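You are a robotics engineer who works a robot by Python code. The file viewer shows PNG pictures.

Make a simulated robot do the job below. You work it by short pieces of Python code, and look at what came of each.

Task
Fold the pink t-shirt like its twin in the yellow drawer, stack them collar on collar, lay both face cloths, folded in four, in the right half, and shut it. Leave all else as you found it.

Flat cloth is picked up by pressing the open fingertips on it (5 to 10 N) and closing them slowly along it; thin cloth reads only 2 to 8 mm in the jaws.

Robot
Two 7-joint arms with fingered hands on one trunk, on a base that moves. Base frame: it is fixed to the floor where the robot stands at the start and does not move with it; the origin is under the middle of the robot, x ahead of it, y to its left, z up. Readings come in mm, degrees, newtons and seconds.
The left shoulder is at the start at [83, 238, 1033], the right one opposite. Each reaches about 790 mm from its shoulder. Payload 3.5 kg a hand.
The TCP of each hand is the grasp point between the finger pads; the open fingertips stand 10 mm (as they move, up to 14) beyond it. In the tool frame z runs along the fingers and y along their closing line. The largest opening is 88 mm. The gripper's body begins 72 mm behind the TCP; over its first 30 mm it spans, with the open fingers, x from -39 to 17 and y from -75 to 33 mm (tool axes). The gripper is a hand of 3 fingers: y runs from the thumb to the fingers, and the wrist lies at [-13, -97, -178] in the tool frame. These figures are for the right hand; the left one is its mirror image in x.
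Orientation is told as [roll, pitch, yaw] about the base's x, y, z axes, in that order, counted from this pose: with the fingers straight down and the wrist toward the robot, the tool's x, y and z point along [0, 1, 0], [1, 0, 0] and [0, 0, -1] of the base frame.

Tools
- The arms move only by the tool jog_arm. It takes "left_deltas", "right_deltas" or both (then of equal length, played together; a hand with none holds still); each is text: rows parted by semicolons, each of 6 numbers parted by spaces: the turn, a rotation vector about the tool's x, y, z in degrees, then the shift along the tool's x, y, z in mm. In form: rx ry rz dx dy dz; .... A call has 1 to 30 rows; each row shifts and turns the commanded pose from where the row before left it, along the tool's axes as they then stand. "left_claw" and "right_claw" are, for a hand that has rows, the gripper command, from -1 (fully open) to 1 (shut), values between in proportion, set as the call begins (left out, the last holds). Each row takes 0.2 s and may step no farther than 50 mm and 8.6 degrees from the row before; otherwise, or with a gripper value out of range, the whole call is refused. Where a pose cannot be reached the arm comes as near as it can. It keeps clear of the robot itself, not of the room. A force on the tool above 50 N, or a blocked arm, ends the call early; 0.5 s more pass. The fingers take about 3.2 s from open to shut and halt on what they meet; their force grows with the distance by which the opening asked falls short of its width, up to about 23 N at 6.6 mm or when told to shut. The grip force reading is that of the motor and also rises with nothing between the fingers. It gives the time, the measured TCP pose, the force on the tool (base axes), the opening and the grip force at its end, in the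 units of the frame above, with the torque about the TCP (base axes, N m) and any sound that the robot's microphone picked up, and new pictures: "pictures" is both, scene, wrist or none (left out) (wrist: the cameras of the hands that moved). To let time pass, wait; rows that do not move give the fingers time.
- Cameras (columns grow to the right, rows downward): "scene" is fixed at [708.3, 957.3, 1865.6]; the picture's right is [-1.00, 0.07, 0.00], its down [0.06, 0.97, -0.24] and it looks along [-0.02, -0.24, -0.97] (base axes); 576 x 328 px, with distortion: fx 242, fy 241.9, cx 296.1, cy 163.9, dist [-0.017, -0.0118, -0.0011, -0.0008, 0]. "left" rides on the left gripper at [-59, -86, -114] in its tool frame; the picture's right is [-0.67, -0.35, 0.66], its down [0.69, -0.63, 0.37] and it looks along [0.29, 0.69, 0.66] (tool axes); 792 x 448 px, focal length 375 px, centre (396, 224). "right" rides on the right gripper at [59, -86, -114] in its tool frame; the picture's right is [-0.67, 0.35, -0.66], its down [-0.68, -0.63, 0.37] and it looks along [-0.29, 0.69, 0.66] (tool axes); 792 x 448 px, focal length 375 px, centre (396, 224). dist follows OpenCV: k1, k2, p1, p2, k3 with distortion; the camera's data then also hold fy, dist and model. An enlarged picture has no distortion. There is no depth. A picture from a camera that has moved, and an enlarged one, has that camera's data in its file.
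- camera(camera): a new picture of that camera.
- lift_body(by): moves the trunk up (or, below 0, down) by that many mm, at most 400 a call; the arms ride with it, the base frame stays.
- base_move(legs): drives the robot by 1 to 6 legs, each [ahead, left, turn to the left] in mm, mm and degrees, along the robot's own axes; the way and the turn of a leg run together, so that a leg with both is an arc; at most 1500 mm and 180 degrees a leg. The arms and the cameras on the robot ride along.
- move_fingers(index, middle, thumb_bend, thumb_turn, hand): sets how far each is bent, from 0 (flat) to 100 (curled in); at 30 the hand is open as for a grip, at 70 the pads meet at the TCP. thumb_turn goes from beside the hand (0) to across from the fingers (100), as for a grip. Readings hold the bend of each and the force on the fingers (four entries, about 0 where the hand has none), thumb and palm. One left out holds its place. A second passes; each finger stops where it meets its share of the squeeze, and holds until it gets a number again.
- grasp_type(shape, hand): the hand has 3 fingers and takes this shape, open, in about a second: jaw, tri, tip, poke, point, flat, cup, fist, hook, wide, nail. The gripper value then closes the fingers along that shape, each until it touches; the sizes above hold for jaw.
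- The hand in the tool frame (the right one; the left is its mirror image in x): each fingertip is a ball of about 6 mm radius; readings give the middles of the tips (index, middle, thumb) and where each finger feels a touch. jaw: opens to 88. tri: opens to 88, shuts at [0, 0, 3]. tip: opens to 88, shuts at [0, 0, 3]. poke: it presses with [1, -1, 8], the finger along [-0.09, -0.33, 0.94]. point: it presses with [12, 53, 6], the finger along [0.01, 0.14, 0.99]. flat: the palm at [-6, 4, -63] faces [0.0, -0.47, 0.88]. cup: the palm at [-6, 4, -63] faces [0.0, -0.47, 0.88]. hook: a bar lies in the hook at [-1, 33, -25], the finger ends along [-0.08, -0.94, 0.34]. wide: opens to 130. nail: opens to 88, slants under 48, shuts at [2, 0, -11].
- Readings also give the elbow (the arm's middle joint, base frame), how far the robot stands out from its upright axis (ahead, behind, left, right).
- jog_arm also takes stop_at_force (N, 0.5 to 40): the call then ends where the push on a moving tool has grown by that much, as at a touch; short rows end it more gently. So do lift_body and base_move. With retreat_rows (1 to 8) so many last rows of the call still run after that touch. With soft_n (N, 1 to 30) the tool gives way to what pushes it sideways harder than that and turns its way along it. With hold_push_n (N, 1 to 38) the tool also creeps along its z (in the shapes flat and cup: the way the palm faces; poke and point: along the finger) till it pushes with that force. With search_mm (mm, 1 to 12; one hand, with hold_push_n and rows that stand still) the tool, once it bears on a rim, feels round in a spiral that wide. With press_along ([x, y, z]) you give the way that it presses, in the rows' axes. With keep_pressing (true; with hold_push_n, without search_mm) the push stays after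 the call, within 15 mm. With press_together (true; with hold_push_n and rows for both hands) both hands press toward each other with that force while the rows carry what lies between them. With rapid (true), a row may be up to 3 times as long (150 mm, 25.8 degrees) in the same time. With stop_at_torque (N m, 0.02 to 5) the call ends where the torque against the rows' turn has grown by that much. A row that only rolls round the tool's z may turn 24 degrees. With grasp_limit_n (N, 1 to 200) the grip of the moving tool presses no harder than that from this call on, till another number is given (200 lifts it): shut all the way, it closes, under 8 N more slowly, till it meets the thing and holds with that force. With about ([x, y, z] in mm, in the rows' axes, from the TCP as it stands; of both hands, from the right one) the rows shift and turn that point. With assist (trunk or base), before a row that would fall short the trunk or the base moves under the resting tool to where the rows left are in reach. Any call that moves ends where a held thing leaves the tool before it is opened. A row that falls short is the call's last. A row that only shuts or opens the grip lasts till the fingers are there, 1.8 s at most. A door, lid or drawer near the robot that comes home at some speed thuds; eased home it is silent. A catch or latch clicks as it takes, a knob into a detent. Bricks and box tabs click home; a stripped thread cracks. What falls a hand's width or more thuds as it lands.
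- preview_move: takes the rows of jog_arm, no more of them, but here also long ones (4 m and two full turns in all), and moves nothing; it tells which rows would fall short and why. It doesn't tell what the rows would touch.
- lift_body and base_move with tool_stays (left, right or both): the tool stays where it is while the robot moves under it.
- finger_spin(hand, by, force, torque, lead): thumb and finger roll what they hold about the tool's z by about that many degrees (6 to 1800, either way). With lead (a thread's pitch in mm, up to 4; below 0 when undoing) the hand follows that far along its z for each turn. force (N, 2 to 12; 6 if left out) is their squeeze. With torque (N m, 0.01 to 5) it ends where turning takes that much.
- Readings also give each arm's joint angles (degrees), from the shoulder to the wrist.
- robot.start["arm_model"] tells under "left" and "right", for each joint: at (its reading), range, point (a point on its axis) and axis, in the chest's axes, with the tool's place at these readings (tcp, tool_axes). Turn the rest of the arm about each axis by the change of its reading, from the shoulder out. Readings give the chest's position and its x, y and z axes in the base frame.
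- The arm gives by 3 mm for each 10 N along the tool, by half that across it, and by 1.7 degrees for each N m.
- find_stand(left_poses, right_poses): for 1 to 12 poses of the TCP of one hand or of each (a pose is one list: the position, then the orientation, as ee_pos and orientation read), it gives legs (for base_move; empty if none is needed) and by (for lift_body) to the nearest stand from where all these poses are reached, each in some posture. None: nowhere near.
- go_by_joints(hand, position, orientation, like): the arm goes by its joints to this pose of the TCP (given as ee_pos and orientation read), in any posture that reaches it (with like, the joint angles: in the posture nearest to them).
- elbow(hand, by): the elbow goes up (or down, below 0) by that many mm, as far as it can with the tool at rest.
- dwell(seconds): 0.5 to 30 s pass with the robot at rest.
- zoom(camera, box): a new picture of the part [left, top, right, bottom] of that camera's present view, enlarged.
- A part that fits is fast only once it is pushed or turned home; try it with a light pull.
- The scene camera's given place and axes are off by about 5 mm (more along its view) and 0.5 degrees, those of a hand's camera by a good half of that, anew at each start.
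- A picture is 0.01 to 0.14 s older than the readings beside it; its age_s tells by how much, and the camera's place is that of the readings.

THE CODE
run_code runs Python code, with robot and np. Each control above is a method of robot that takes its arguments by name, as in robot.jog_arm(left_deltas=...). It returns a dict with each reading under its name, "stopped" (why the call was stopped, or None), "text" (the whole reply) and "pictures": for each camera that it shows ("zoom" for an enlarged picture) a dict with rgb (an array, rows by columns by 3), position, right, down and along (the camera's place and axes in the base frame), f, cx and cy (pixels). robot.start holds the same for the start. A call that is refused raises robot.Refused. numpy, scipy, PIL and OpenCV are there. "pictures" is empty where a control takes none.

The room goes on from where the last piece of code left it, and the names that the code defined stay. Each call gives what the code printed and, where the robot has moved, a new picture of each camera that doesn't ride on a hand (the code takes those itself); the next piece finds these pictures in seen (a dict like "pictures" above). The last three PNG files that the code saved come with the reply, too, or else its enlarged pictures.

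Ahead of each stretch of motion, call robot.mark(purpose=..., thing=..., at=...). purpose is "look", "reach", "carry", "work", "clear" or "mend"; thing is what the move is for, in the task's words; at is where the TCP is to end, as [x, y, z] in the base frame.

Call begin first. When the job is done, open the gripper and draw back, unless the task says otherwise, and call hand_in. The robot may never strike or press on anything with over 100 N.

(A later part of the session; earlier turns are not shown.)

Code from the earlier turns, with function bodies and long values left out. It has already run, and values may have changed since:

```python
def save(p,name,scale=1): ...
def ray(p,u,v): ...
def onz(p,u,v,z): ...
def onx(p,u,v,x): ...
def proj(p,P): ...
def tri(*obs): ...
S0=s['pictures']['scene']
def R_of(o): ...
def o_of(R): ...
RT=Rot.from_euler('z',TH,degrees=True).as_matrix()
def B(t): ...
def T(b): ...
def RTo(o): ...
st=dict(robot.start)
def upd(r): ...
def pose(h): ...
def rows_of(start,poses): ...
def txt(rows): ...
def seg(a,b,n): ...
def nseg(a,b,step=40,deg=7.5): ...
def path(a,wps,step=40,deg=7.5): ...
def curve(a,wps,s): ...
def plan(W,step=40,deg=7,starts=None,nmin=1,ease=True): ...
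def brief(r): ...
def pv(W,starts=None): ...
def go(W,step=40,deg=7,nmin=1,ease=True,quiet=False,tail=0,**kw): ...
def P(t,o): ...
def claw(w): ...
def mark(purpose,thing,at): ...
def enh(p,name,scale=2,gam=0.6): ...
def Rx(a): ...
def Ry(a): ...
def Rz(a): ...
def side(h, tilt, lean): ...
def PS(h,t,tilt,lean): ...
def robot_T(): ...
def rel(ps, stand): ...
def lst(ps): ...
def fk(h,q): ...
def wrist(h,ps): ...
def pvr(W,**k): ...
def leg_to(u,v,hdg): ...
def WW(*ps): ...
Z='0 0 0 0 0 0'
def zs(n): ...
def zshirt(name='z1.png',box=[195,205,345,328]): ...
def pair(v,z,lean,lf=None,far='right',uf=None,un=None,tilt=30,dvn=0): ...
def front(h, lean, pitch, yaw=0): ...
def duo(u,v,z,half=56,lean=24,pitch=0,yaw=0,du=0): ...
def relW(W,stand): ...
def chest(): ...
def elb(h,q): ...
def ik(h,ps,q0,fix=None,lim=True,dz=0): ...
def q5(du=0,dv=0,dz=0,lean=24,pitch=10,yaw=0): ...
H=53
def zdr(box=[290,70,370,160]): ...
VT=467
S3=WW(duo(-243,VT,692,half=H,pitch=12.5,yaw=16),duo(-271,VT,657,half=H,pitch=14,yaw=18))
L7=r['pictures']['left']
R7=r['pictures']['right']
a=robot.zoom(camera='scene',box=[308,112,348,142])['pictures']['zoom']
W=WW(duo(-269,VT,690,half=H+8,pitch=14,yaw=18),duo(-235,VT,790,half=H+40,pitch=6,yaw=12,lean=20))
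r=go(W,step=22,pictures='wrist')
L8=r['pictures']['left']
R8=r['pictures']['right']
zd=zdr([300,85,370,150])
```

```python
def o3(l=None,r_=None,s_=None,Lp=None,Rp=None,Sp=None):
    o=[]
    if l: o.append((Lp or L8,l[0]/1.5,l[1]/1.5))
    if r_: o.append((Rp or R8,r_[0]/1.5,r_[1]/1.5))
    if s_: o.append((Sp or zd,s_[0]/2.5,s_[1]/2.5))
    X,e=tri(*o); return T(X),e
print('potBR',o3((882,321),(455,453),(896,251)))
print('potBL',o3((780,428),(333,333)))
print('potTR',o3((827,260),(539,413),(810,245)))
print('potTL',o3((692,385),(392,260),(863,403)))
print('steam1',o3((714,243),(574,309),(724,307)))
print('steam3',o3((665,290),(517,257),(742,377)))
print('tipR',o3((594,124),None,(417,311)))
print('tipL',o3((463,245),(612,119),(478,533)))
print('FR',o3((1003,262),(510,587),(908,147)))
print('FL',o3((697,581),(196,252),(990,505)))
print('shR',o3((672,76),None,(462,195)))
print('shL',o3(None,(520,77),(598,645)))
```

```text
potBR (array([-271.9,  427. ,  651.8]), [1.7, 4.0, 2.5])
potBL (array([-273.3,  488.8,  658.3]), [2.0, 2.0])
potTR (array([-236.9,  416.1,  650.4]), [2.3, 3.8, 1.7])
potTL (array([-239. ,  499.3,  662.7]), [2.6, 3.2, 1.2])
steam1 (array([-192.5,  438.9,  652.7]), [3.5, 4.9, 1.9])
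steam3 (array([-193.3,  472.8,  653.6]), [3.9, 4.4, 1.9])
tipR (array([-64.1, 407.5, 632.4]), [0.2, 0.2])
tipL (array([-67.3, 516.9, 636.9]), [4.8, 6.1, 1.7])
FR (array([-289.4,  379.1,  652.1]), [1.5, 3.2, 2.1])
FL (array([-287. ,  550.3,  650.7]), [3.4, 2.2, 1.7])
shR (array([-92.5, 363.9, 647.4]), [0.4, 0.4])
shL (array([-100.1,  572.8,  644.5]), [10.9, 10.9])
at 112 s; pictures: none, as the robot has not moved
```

```python
def one(h,u,v,z,lean=0,pitch=0,yaw=0): return (B([u,v,z]),RT@front(h,lean,pitch,yaw))
W={'left':[one('left',-185,580,725,4,4,6),one('left',-145,590,680,-8),one('left',-143,590,640,-8)],
   'right':[one('right',-215,350,790,14,6,10),one('right',-170,310,840,6,2,4),one('right',-140,290,860,0,0,0)]}
print(pvr(W,step=25))
mark('mend','pink t-shirt',B([-143,548,640]))
r=go({h:W[h][:2] for h in W},step=25,left_claw=claw(40),right_claw=claw(44),ease=True)
r=go({h:W[h][2:] for h in W},step=12,stop_at_force=7,pictures='wrist')
enh(r['pictures']['left'],'l.png',1.5,0.7);zd=zdr([300,85,370,150])
```

```text
every row is in reach
t 114.4 stopped: None
  left T [-144.7  589.6  680.2] oT [ 7.9 -0.2  0. ] F [-0.6  0.3  0.8] w 39.6 gf 0.0 ff [0.0, 0.0, 0.0, 0.0, 0.0, 0.1]
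  right T [-169.3  310.8  839.7] oT [6.2 2.1 4.1] F [-1.2  0.5  0.1] w 42.9 gf 0.1 ff [0.0, 0.1, 0.1, 0.0, 0.0, 0.1]
  * left joints allow a turn about the tool's z of [60.0, -30.0]
  * right joints allow a turn about the tool's z of [340.0, -40.0]
t 116.5 stopped: None
  left T [-143.2  589.9  639.7] oT [8.1 0.3 0.1] F [0.8 0.5 1.1] w 39.6 gf 0.1 ff [0.1, 0.1, 0.0, 0.0, 0.1, 0.0]
  right T [-140.   289.6  860.2] oT [-0.2 -0.1 -0.1] F [-1.8  1.  -0.5] w 42.9 gf 0.1 ff [0.1, 0.0, 0.0, 0.1, 0.0, 0.0]
  * left joints allow a turn about the tool's z of [60.0, -40.0]
  * right joints allow a turn about the tool's z of [330.0, -40.0]
at 116 s; pictures: scene, l.png, z1.png
```

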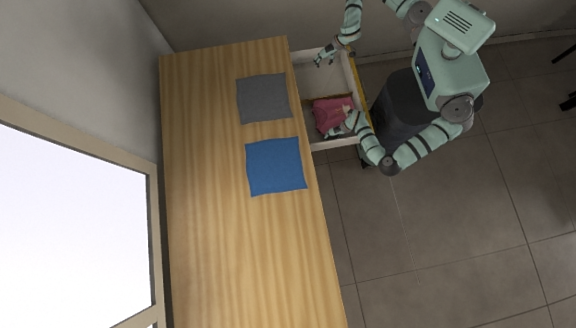

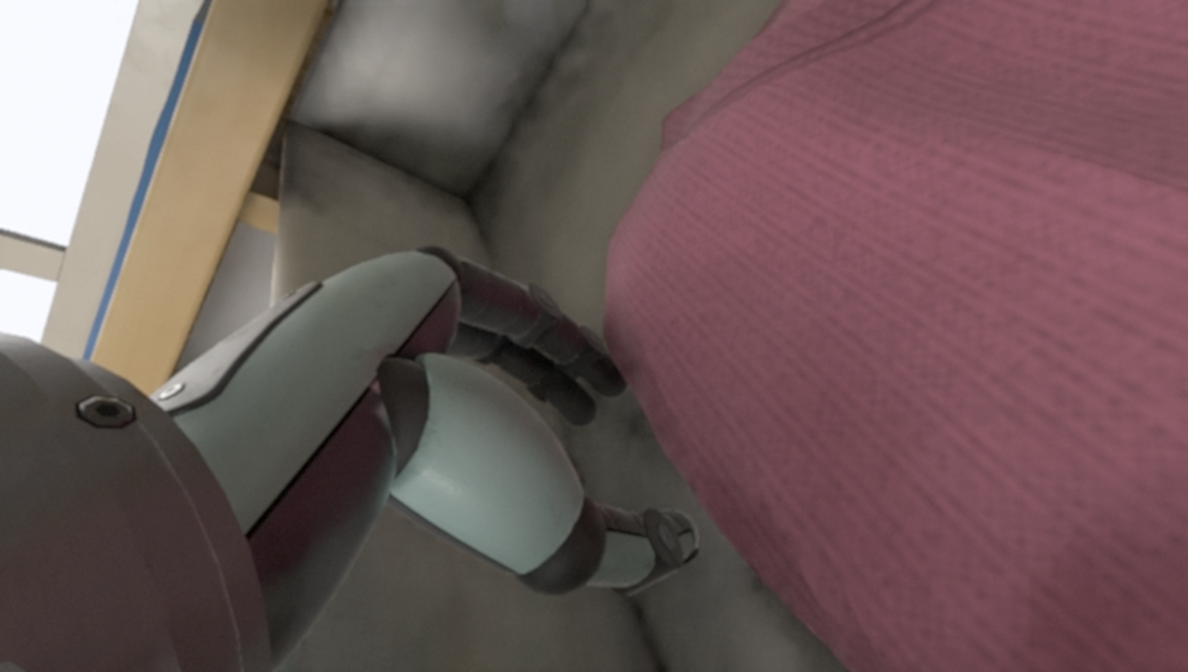

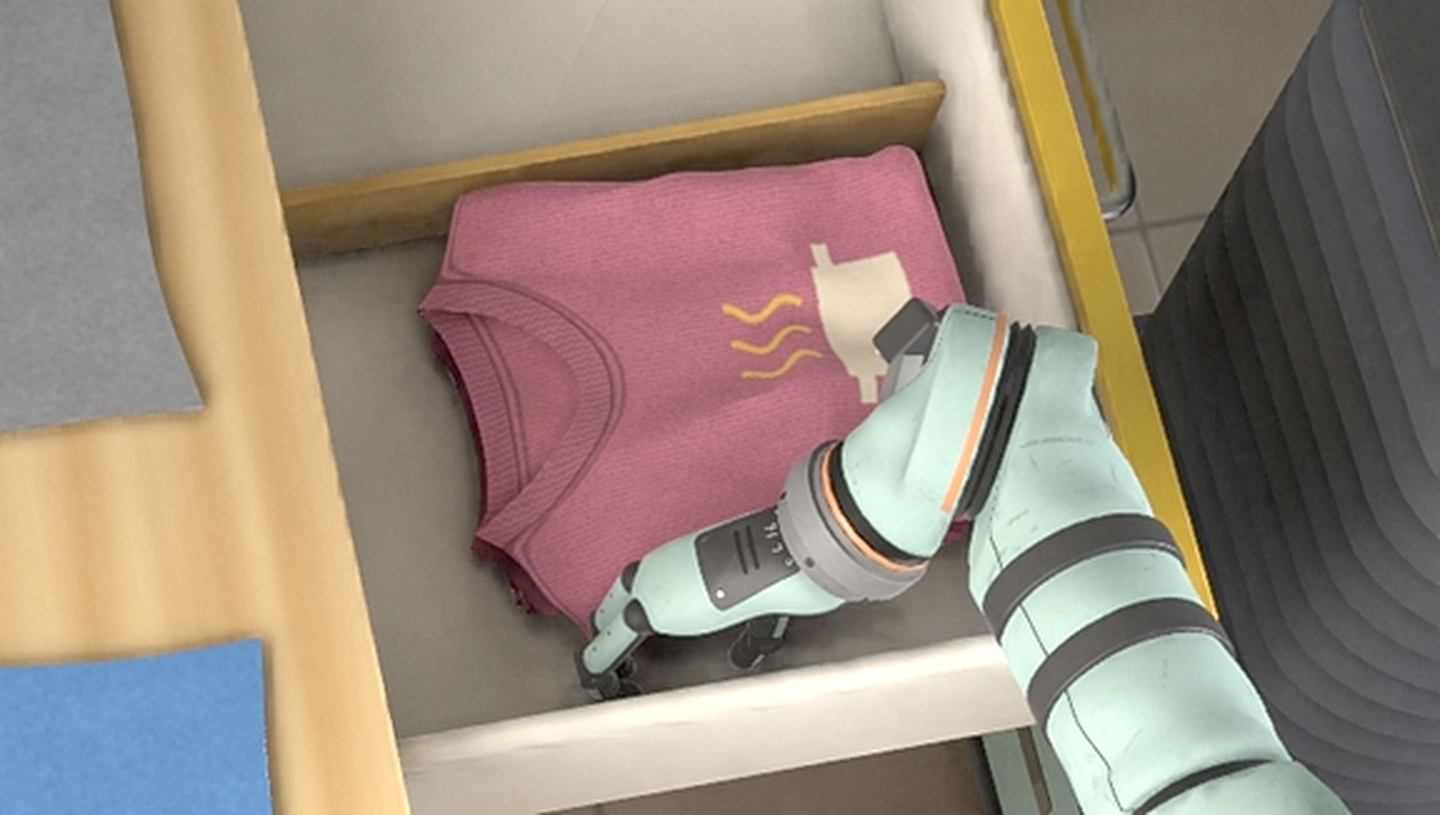

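```python
r=go({'left':[one('left',-143,545,640,12)]},step=8,deg=4,stop_at_force=6,pictures='wrist')
enh(r['pictures']['left'],'l.png',1.5,0.7);zd=zdr([300,85,370,150])
enh(robot.camera(camera='right')['pictures']['right'],'r.png',1.5,0.7)
```

```text
t 118.8 stopped: stopped in row 7 (left hand): the force on the tool changed by as much as was asked; the commanded pose now lies on the row's line, as far along as the tool got
  left T [-142.4  556.8  641.4] oT [-7.6 -0.1  0.4] F [0.6 3.2 0.3] w 39.9 gf 0.0 ff [0.9, 0.0, 0.0, 0.0, 0.0, 0.0]
  right T [-140.2  290.2  860.2] oT [-0.3 -0.1 -0. ] F [-1.8  0.8 -1. ] w 42.9 gf 0.1 ff [0.1, 0.0, 0.1, 0.0, 0.1, 0.1]
  * left joints allow a turn about the tool's z of [250.0, -50.0]
at 119 s; pictures: scene, l.png, z1.png, r.png
```

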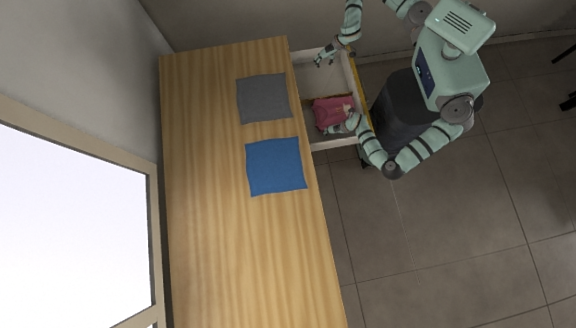

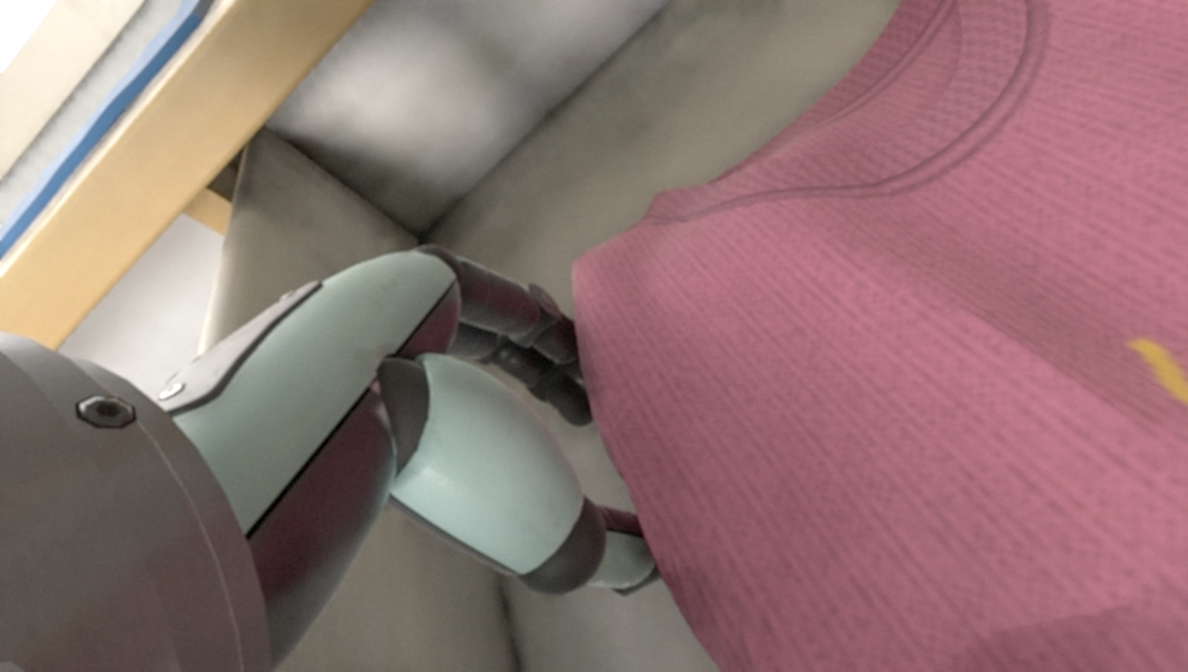

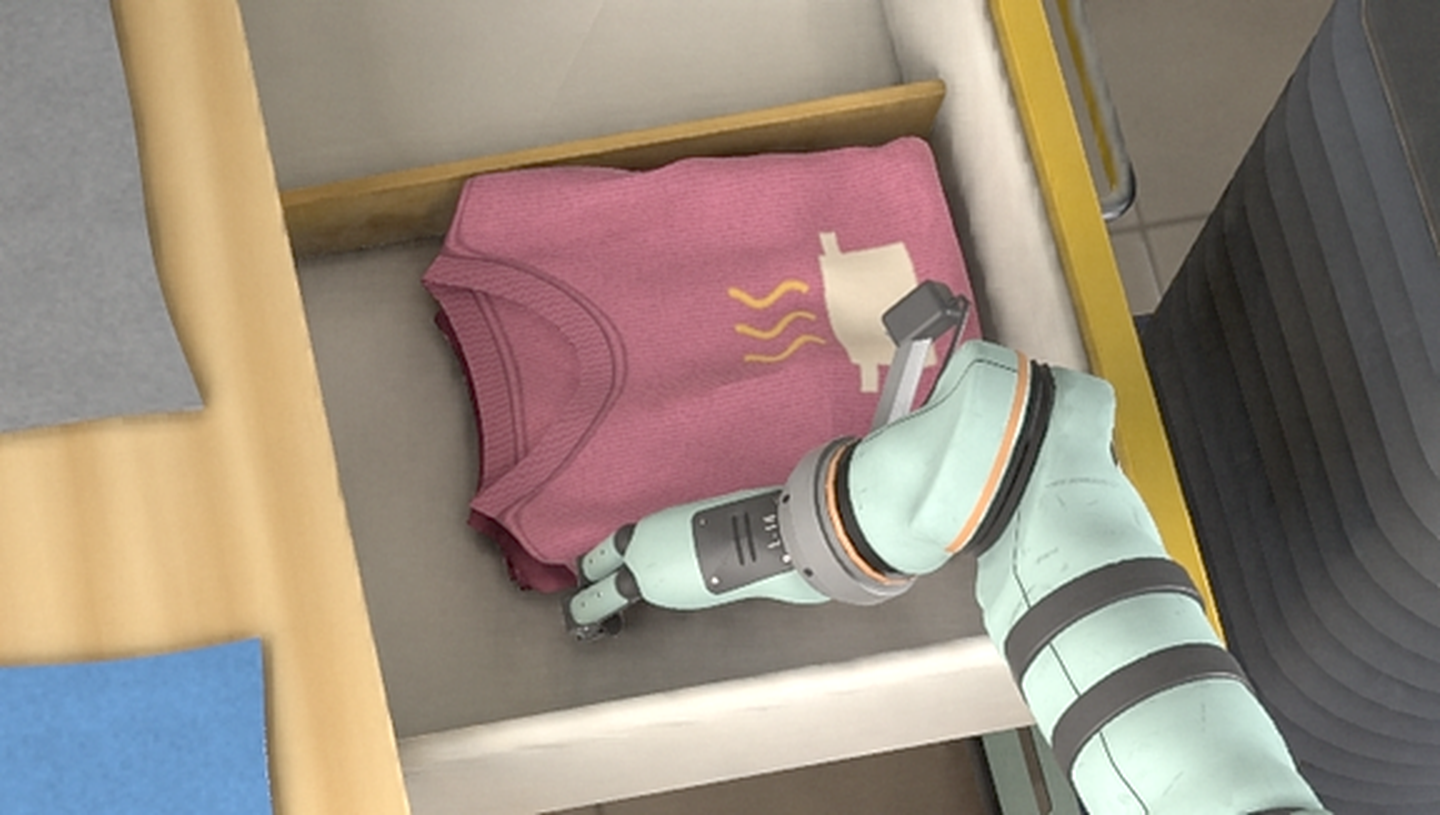

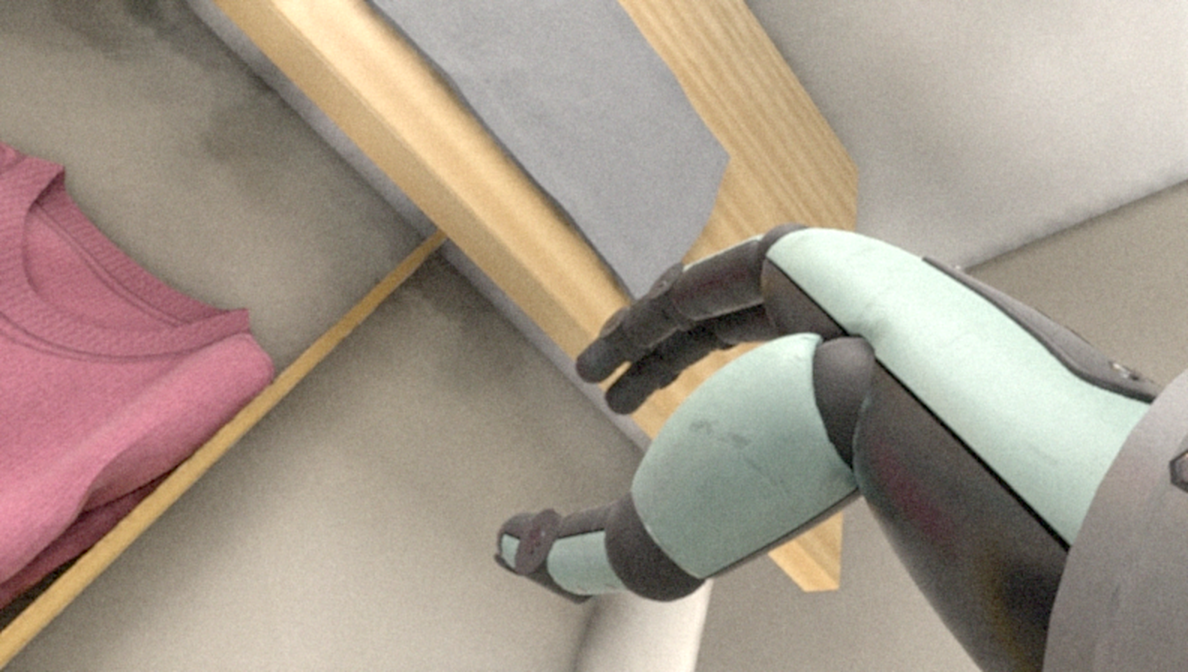

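```python
mark('clear','pink t-shirt',B([-140,560,860]))
W={'left':[one('left',-143,580,645,0),one('left',-143,586,700,0),one('left',-140,560,860,0)]}
print(pvr(W,step=30))
r=go(W,step=30,left_claw=claw(44),pictures='wrist')
L9=r['pictures']['left'];enh(L9,'l.png',1.5,0.7);zd=zdr([300,85,370,150])
R9=robot.camera(camera='right')['pictures']['right'];enh(R9,'r.png',1.5,0.7)
```

```text
every row is in reach
t 121.3 stopped: None
  left T [-139.8  559.   859.9] oT [-0.2 -0.2 -0.1] F [ 0.4  0.4 -0.1] w 44.1 gf 0.1 ff [0.0, 0.1, 0.0, 0.0, 0.0, 0.1]
  right T [-140.1  289.7  859.9] oT [-0.2 -0.1 -0.1] F [-1.4  1.1 -1.5] w 42.9 gf 0.2 ff [0.0, 0.0, 0.1, 0.0, 0.0, 0.0]
  * left joints allow a turn about the tool's z of [150.0, -80.0]
at 121 s; pictures: scene, l.png, z1.png, r.png
```

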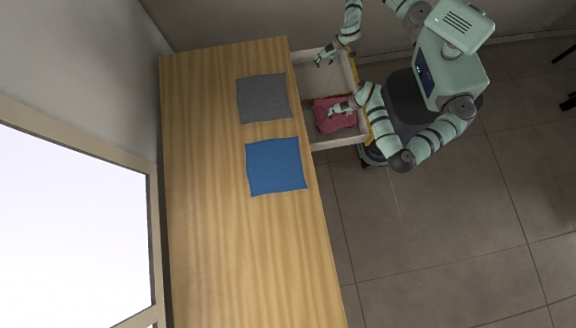

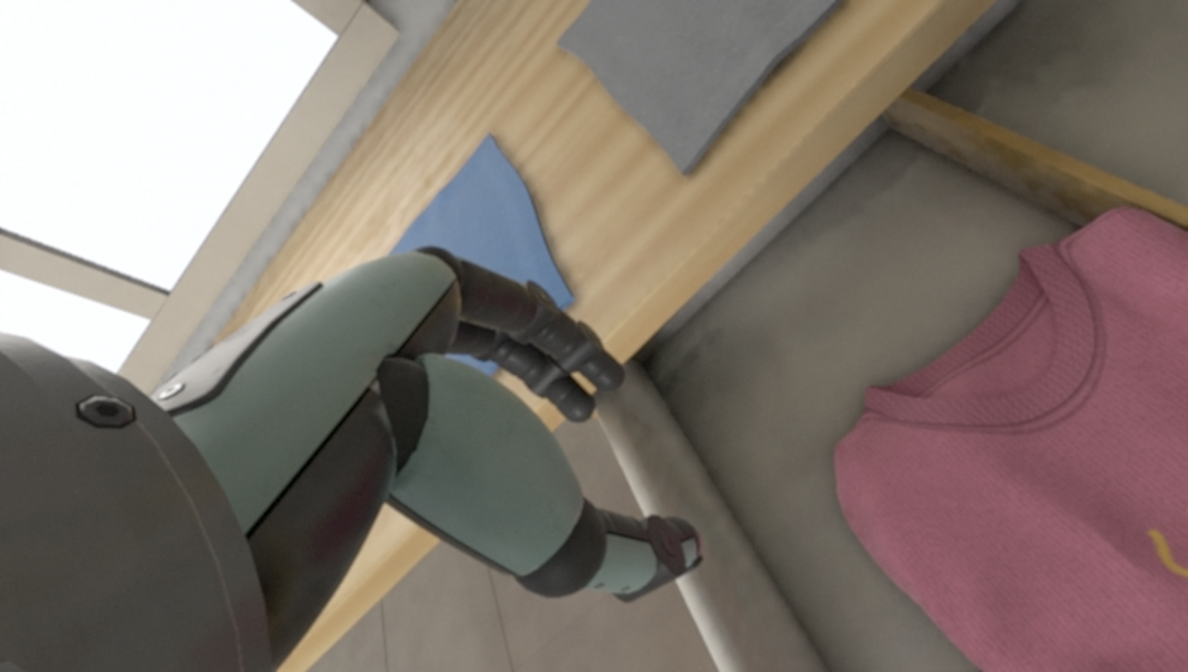

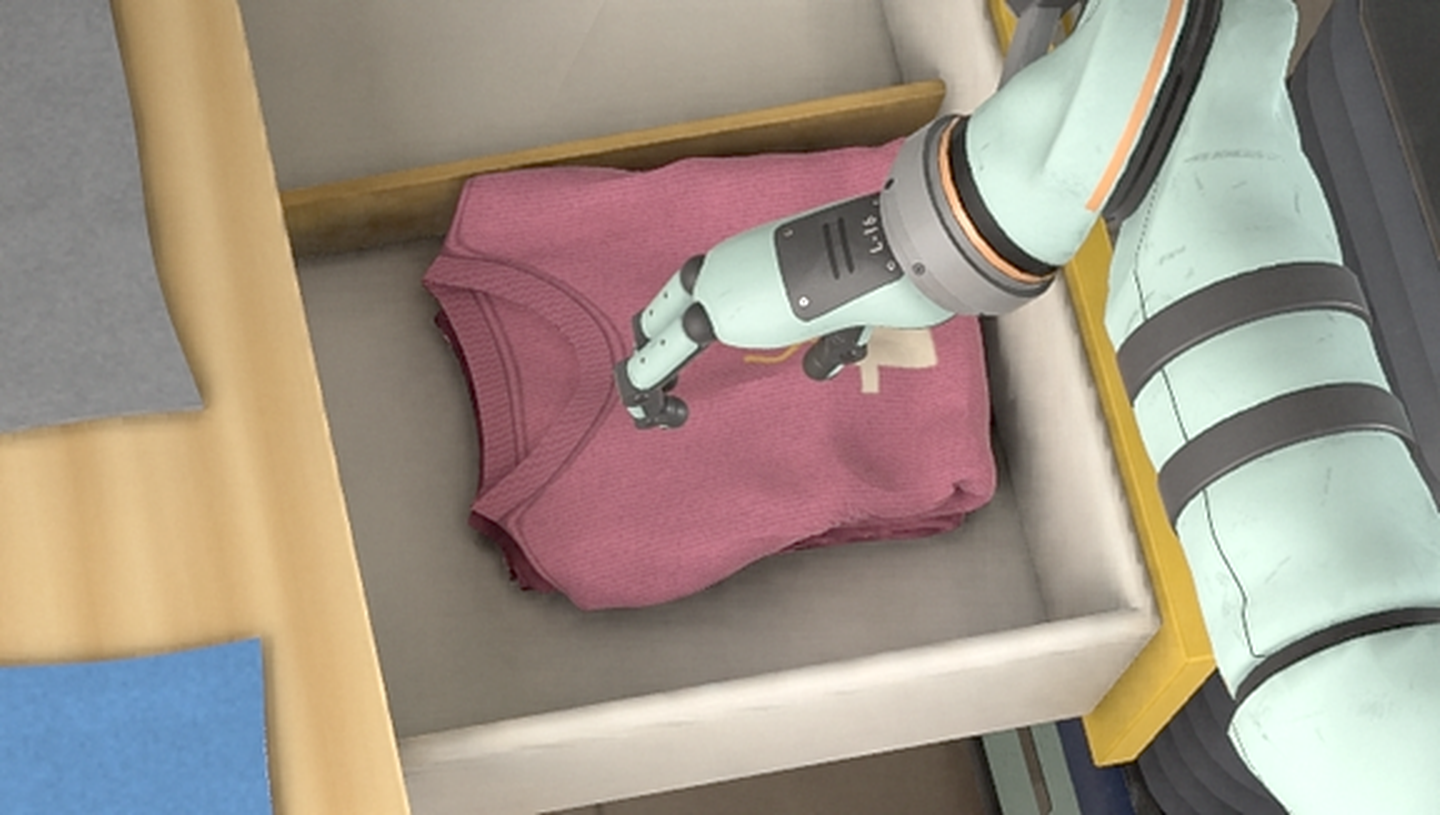

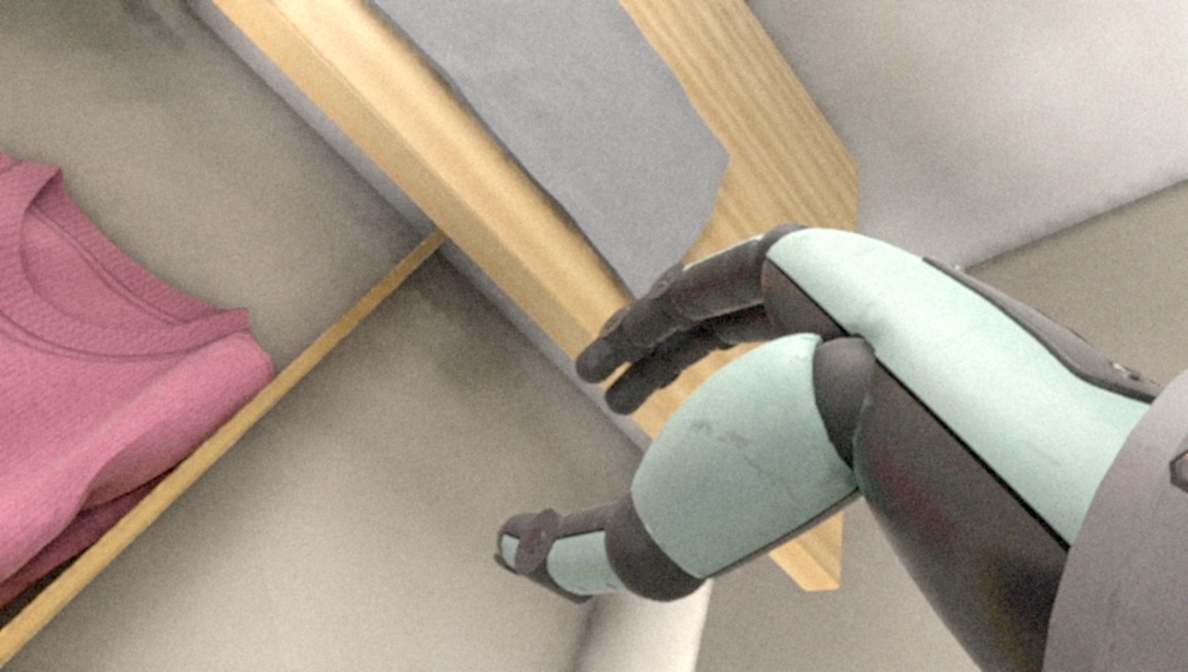

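```python
def o3(l=None,r_=None,s_=None): 
    o=[]
    if l: o.append((L9,l[0]/1.5,l[1]/1.5))
    if r_: o.append((R9,r_[0]/1.5,r_[1]/1.5))
    if s_: o.append((zd,s_[0]/2.5,s_[1]/2.5))
    X,e=tri(*o); return T(X),e
print('tipR',o3((1020,254),(248,309),(421,279)),'tipL',o3((867,389),(60,170),(474,500)))
print('shR',o3((1125,208),(272,366),(468,180)))
for n,(u,v) in dict(shR=(468,180),R1=(560,168),shL=(590,608),L1=(660,604),L2=(720,580),FL=(990,495)).items(): print(n,[T(onz(zd,u/2.5,v/2.5,z)) for z in(640,650)])
print([T(onz(L9,u/1.5,v/1.5,642)) for u,v in[(836,470),(860,540),(900,600),(960,668)]])
zc=robot.zoom(camera='scene',box=[225,62,320,205])['pictures']['zoom'];enh(zc,'z1.png',3,0.8)
zg=robot.zoom(camera='scene',box=[228,66,304,130])['pictures']['zoom'];enh(zg,'l.png',2,0.8)
zb_=robot.zoom(camera='scene',box=[238,132,314,200])['pictures']['zoom'];enh(zb_,'r.png',2,0.8)
print('greyFL',T(onz(L9,686/1.5,172/1.5,762)),'greyBL',T(onz(L9,558/1.5,44/1.5,762)),'blueFR',T(onz(L9,573/1.5,300/1.5,762)),'blueBR',T(onz(L9,490/1.5,135/1.5,762)),'greyBR',T(onz(R9,730/1.5,155/1.5,762)))
print('edge',T(onz(L9,640/1.5,305/1.5,759)),T(onz(R9,810/1.5,588/1.5,759)),T(onz(R9,838/1.5,588/1.5,759)))
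```

```text
tipR (array([-65.8, 399.8, 644.3]), [3.9, 3.9, 1.6]) tipL (array([-69. , 505.3, 640.3]), [2.8, 2.3, 1.0])
shR (array([-91.8, 367.4, 666.4]), [3.0, 3.4, 1.5])
shR [array([-98.1, 352.8, 640. ]), array([-96.3, 358.1, 650. ])]
R1 [array([-139.9,  354.6,  640. ]), array([-137.7,  359.9,  650. ])]
shL [array([-108.3,  562.4,  640. ]), array([-106.4,  566. ,  650. ])]
L1 [array([-138.4,  566.2,  640. ]), array([-136.2,  569.8,  650. ])]
L2 [array([-166.3,  560.2,  640. ]), array([-163.9,  563.8,  650. ])]
FL [array([-290.8,  543.4,  640. ]), array([-287.3,  547.1,  650. ])]
[array([-97.4, 550.7, 642. ]), array([-133.8,  564.3,  642. ]), array([-165.8,  566.6,  642. ]), array([-199.7,  563.6,  642. ])]
greyFL [ 37.8 491.9 762. ] greyBL [291.8 485.7 762. ] blueFR [ 32.9 591.3 762. ] blueBR [285.3 584.5 762. ] greyBR [321.7 221.2 762. ]
edge [ -8.6 559.  759. ] [-17.3  26.4 759. ] [  2.2  -6.7 759. ]
at 121 s; pictures: z1.png, l.png, r.png
```

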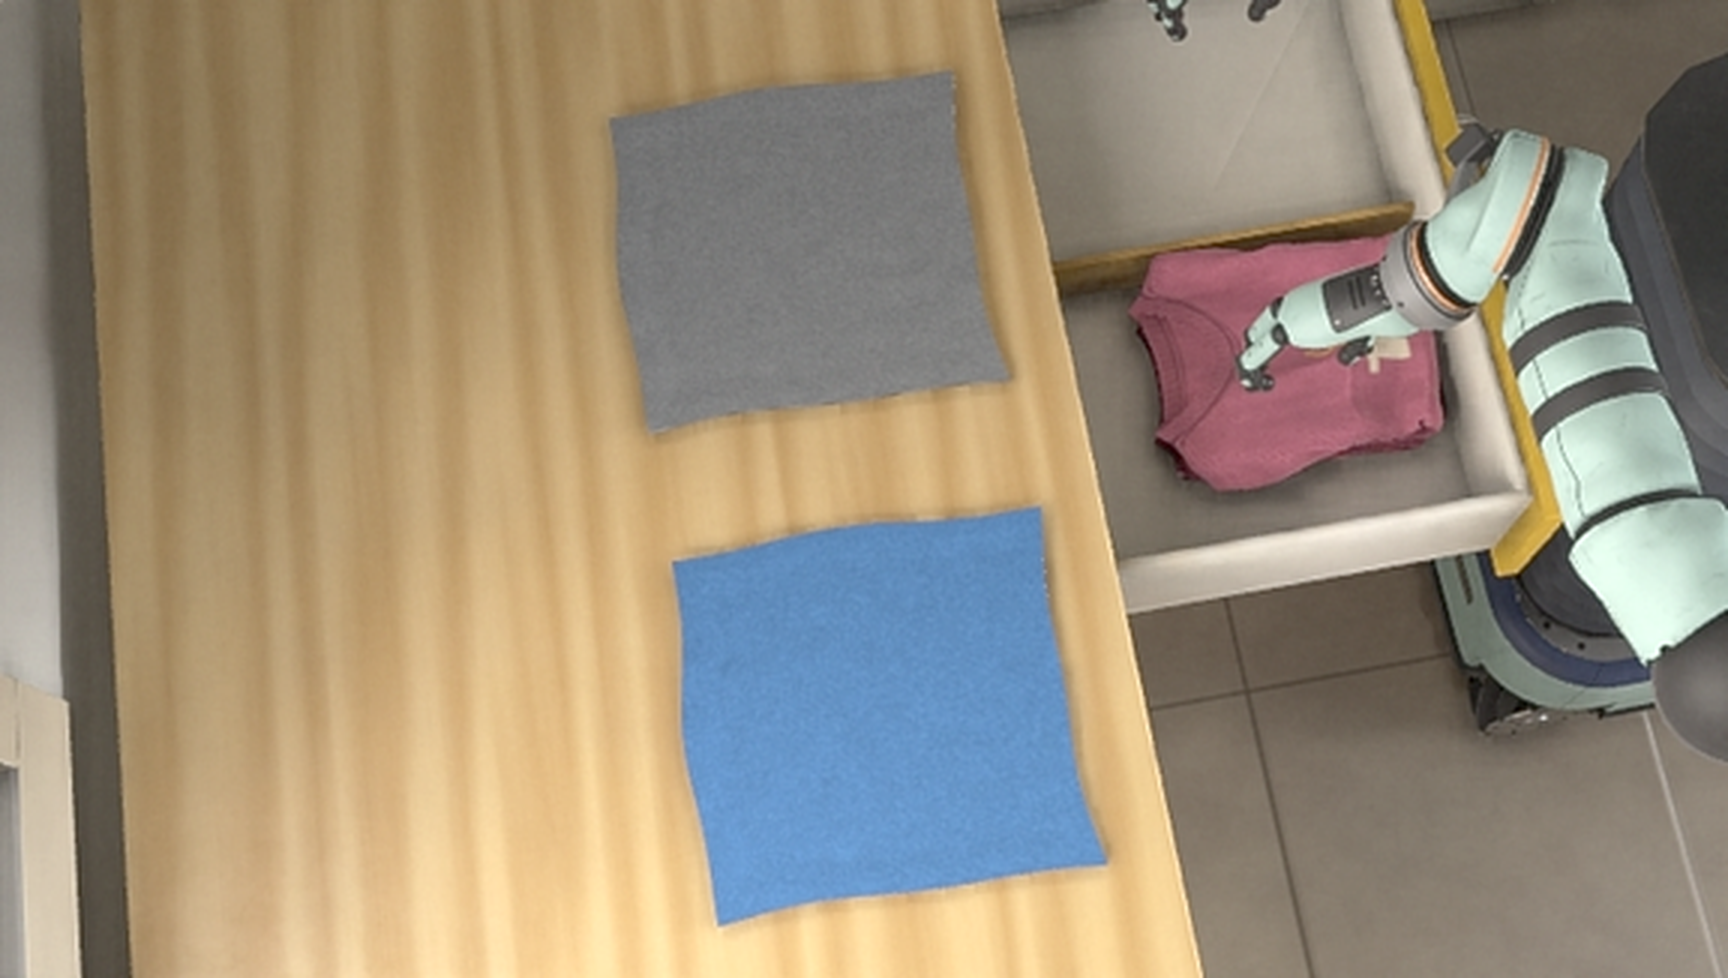

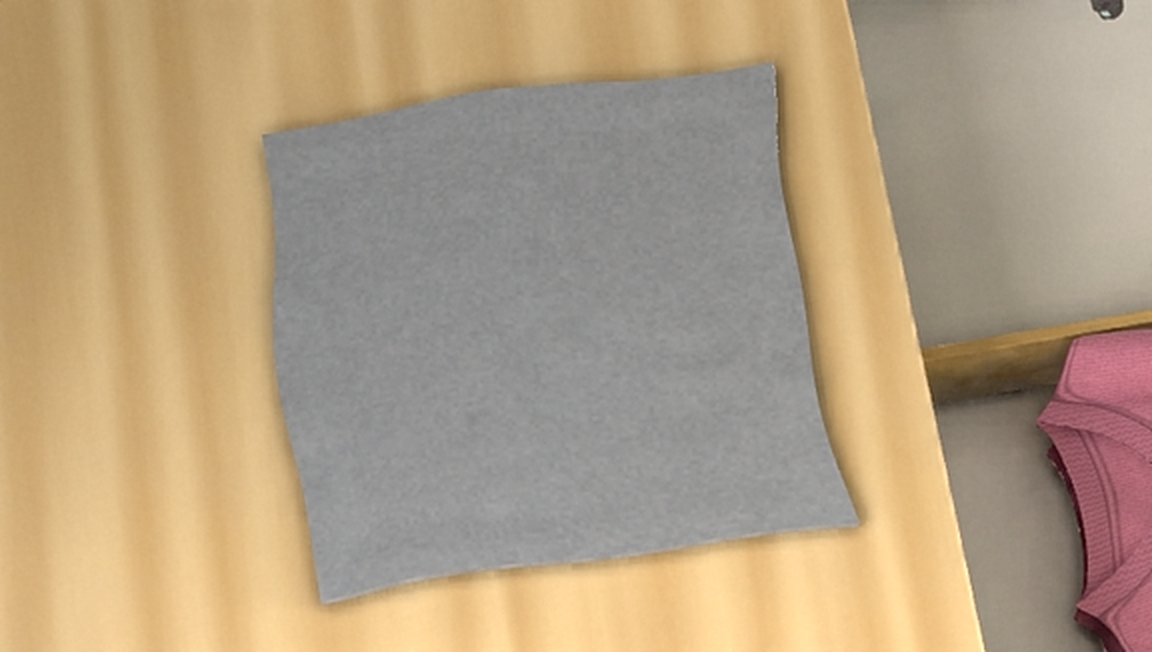

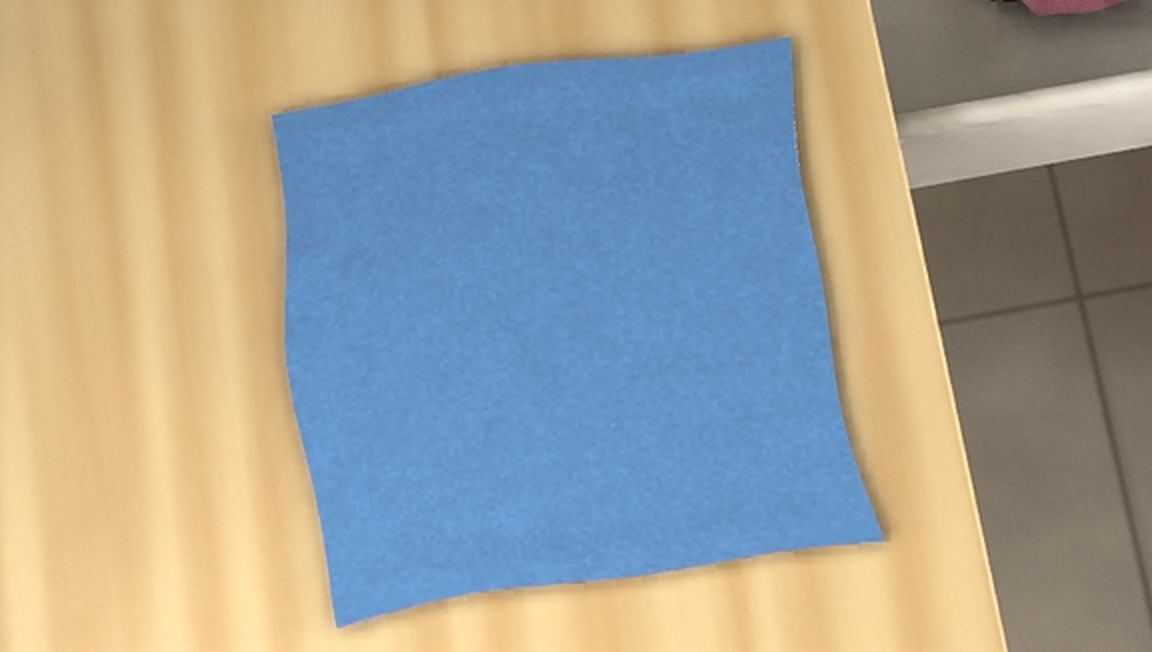

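```python
G=[T(onz(zg,u/2,v/2,763)) for u,v in[(775,64),(860,524),(322,602),(263,134),(805,300),(590,560),(275,350),(510,88)]]
Bl=[T(onz(zb_,u/2,v/2,763)) for u,v in[(791,37),(885,541),(338,628),(273,115),(822,290),(600,580),(287,370),(530,62)]]
print(np.array(G)[:,:2],np.mean(G,0));print(np.array(Bl)[:,:2],np.mean(Bl,0))
print(robot_T(),st['chest position'])
for u in(100,130,170):
  for pit in(0,-10):
    print(u,pit,pv(WW(duo(u,370,772,half=95,lean=5,pitch=pit)))[0][:250])
```

```text
[[ 43.8 237.1]
 [ 47.6 495.6]
 [309.9 487.7]
 [306.1 228.9]
 [ 52.4 371.7]
 [179.5 490. ]
 [315.3 350.3]
 [179.  225.8]] [179.2 360.9 763. ]
[[ 43.7 595.4]
 [ 47.4 854.9]
 [310.1 847.7]
 [306.1 588.2]
 [ 53.4 727.8]
 [184.4 848.2]
 [316.9 719.1]
 [175.3 584.3]] [179.7 720.7 763. ]
(array([-661.7,  493.4]), 0.15000000000000036) [41.6, 361.8, 1031.3]
100 0 left hand would fall short: row 1 (row 1: the arm is stretched; short by 11.0 mm and 0.0 degrees; the last pose is in reach with the trunk moved by -100.0 mm; with assist the robot looks for a place from which the rows are in reach)
100 -10 every row is in reach
130 0 left hand would fall short: row 1 (row 1: the arm is stretched; short by 39.0 mm and 1.0 degrees; the last pose is in reach with the trunk moved by -100.0 mm; with assist the robot looks for a place from which the rows are in reach)
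130 -10 left hand would fall short: row 1 (row 1: the arm is stretched; short by 17.0 mm and 1.0 degrees; the last pose is in reach with the trunk moved by -100.0 mm; with assist the robot looks for a place from which the rows are in reach)
170 0 left hand would fall short: row 1 (row 1: the arm is stretched; short by 77.0 mm and 1.0 degrees; no clear posture reaches the last pose from here; it does with the base 200.0 mm ahead and 0.0 to the left; with assist the robot looks for a place from
170 -10 left hand would fall short: row 1 (row 1: the arm is stretched; short by 56.0 mm and 2.0 degrees; the last pose is in reach with the trunk moved by -100.0 mm; with assist the robot looks for a place from which the rows are in reach)
at 121 s; pictures: scene
```

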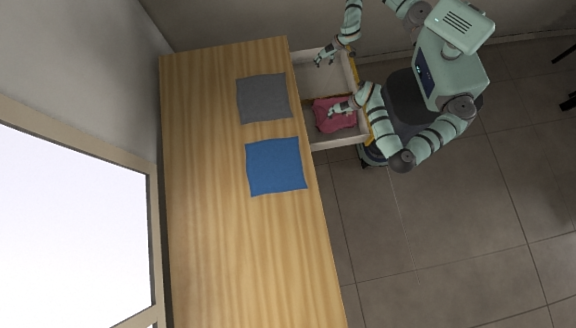

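```python
print('wall',[T(onz(S0,u/2.5,v/2.5,0)) for u,v in[(745,186),(880,165),(1160,122),(1430,85)]])
print(st['stands out'],T(st['right_elbow']),T(st['left_elbow']))
zz=robot.zoom(camera='scene',box=[330,70,410,170])['pictures']['zoom'];enh(zz,'z1.png',2.5,0.6)
for x in(800,815,830,850):
    ps=duo(-661.7+x,493,772,half=95,lean=15)
    print(x,robot.preview_move(left_deltas=txt(rows_of(pose('left'),[ps['left']])))['text'].split('\n')[0][:260])
```

```text
wall [array([-121. , -250.4,    0. ]), array([-608.7, -246.7,    0. ]), array([-1679.7,  -245.2,     0. ]), array([-2921.5,  -260. ,     0. ])]
[580.0, 250.0, 420.0, 540.0] [-360.3   19.1 1078. ] [-273.6  857.8 1061. ]
800 left hand would fall short: row 1 (row 1: the arm is stretched; short by 9.0 mm and 0.0 degrees; the last pose is in reach with the trunk moved by -100.0 mm; with assist the robot looks for a place from which the rows are in reach)
815 left hand would fall short: row 1 (row 1: the arm is stretched; short by 24.0 mm and 1.0 degrees; the last pose is in reach with the trunk moved by -50.0 mm; with assist the robot looks for a place from which the rows are in reach)
830 left hand would fall short: row 1 (row 1: the arm is stretched; short by 39.0 mm and 2.0 degrees; the last pose is in reach with the trunk moved by -100.0 mm; with assist the robot looks for a place from which the rows are in reach)
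850 left hand would fall short: row 1 (row 1: the arm is stretched; short by 60.0 mm and 2.0 degrees; the last pose is in reach with the trunk moved by -100.0 mm; with assist the robot looks for a place from which the rows are in reach)
at 121 s; pictures: scene, z1.png
```

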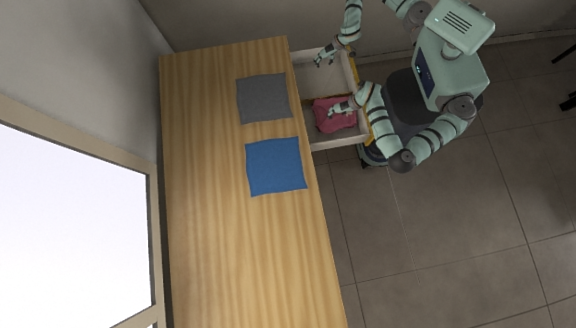

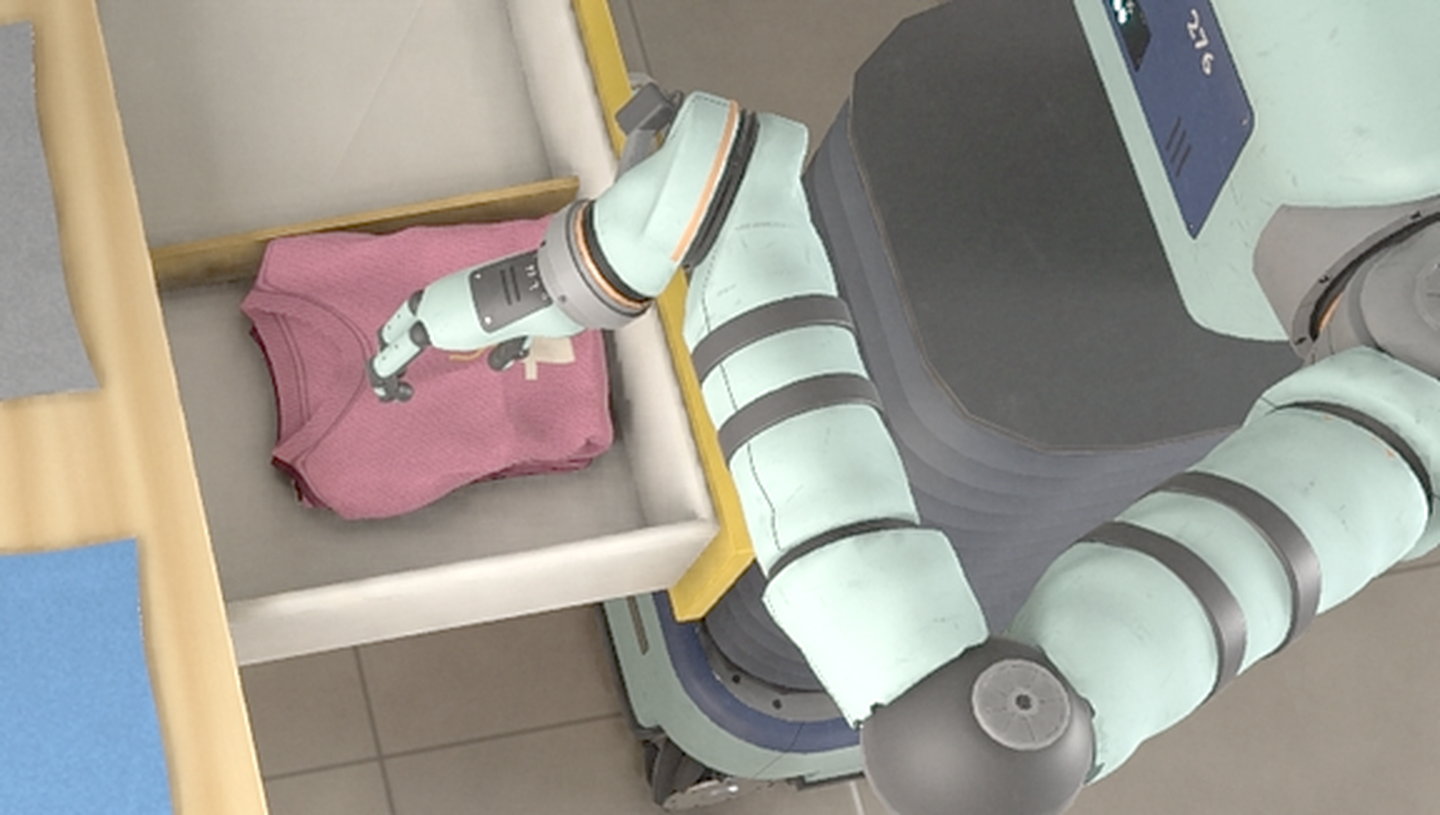

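```python
W=WW(duo(70,493,925,half=92,lean=12,pitch=-4))
print(pvr(W))
mark('reach','grey face cloth',B([180,269,775]))
r=go(W,quiet=True)
r=upd(robot.lift_body(by=-110)); brief(r)
print({k:st[k] for k in('chest position','chest axes','trunk travel left (down, up)','stands out')},T(st['chest position']),robot_T())
for u in(150,180,200,220,250):
    print(u,pv(WW(duo(u,493,772,half=92,lean=12,pitch=-2)))[0][:200])
```

```text
every row is in reach
t 125.3 stopped: None
  left T [ 68.3 584.9 817.9] oT [-11.7  -4.    0.2] F [ 1.8 -0.8 -1.2] w 44.1 gf 0.0 ff [0.0, 0.1, 0.1, 0.0, 0.1, 0.0]
  right T [ 68.4 401.5 819.3] oT [11.8 -4.2 -0.1] F [-0.3 -0.4 -0.4] w 42.9 gf 0.1 ff [0.1, 0.0, 0.0, 0.1, 0.0, 0.1]
{'chest position': [102.2, 370.3, 895.6], 'chest axes': [[0.8601, 0.1107, -0.498], [-0.1276, 0.9918, 0.0], [0.4939, 0.0636, 0.8672]], 'trunk travel left (down, up)': [-9.0, 445.0], 'stands out': [790.0, 250.0, 420.0, 440.0]} [-539.9  492.2  895.6] (array([-661.7,  493.4]), 0.15000000000000036)
150 every row is in reach
180 every row is in reach
200 every row is in reach
220 left hand would fall short: row 1 (row 1: the arm is stretched; short by 20.0 mm and 0.0 degrees; no clear posture reaches the last pose from here; it does with the base 100.0 mm ahead and 0.0 to the 
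250 left hand would fall short: row 1 (row 1: the arm is stretched; short by 51.0 mm and 1.0 degrees; no clear posture reaches the last pose from here; it does with the base 100.0 mm ahead and 0.0 to the
at 125 s; pictures: scene
```

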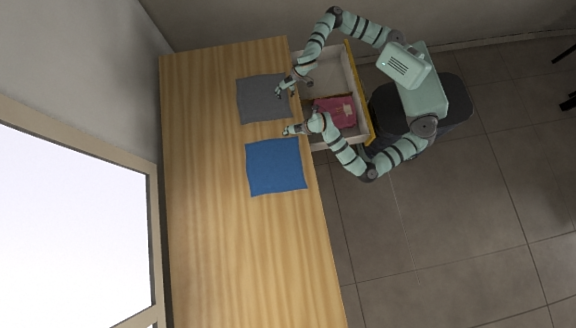

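```python
r=upd(robot.base_move(legs=[[22,-132,0]])); brief(r); print(robot_T(),st['stands out'])
L10=robot.camera(camera='left')['pictures']['left'];R10=robot.camera(camera='right')['pictures']['right'];enh(L10,'l.png',1.5,0.8);enh(R10,'r.png',1.5,0.8)
zz=robot.zoom(camera='scene',box=[225,30,400,150])['pictures']['zoom'];enh(zz,'z1.png',2.5,0.7)
```

```text
t 127.2 stopped: None
  left T [ 93.  454.5 814.4] oT [-11.7  -3.7   0.1] F [ 2.5  0.7 -1.3] w 44.1 gf 0.0 ff [0.0, 0.1, 0.0, 0.1, 0.0, 0.0]
  right T [ 93.  271.  815.9] oT [11.8 -4.  -0.1] F [-0.7  1.  -0.7] w 42.9 gf 0.2 ff [0.1, 0.1, 0.0, 0.0, 0.0, 0.0]
(array([-640.6,  363.1]), 0.5500000000000007) [790.0, 250.0, 420.0, 440.0]
at 127 s; pictures: scene, l.png, r.png, z1.png
```

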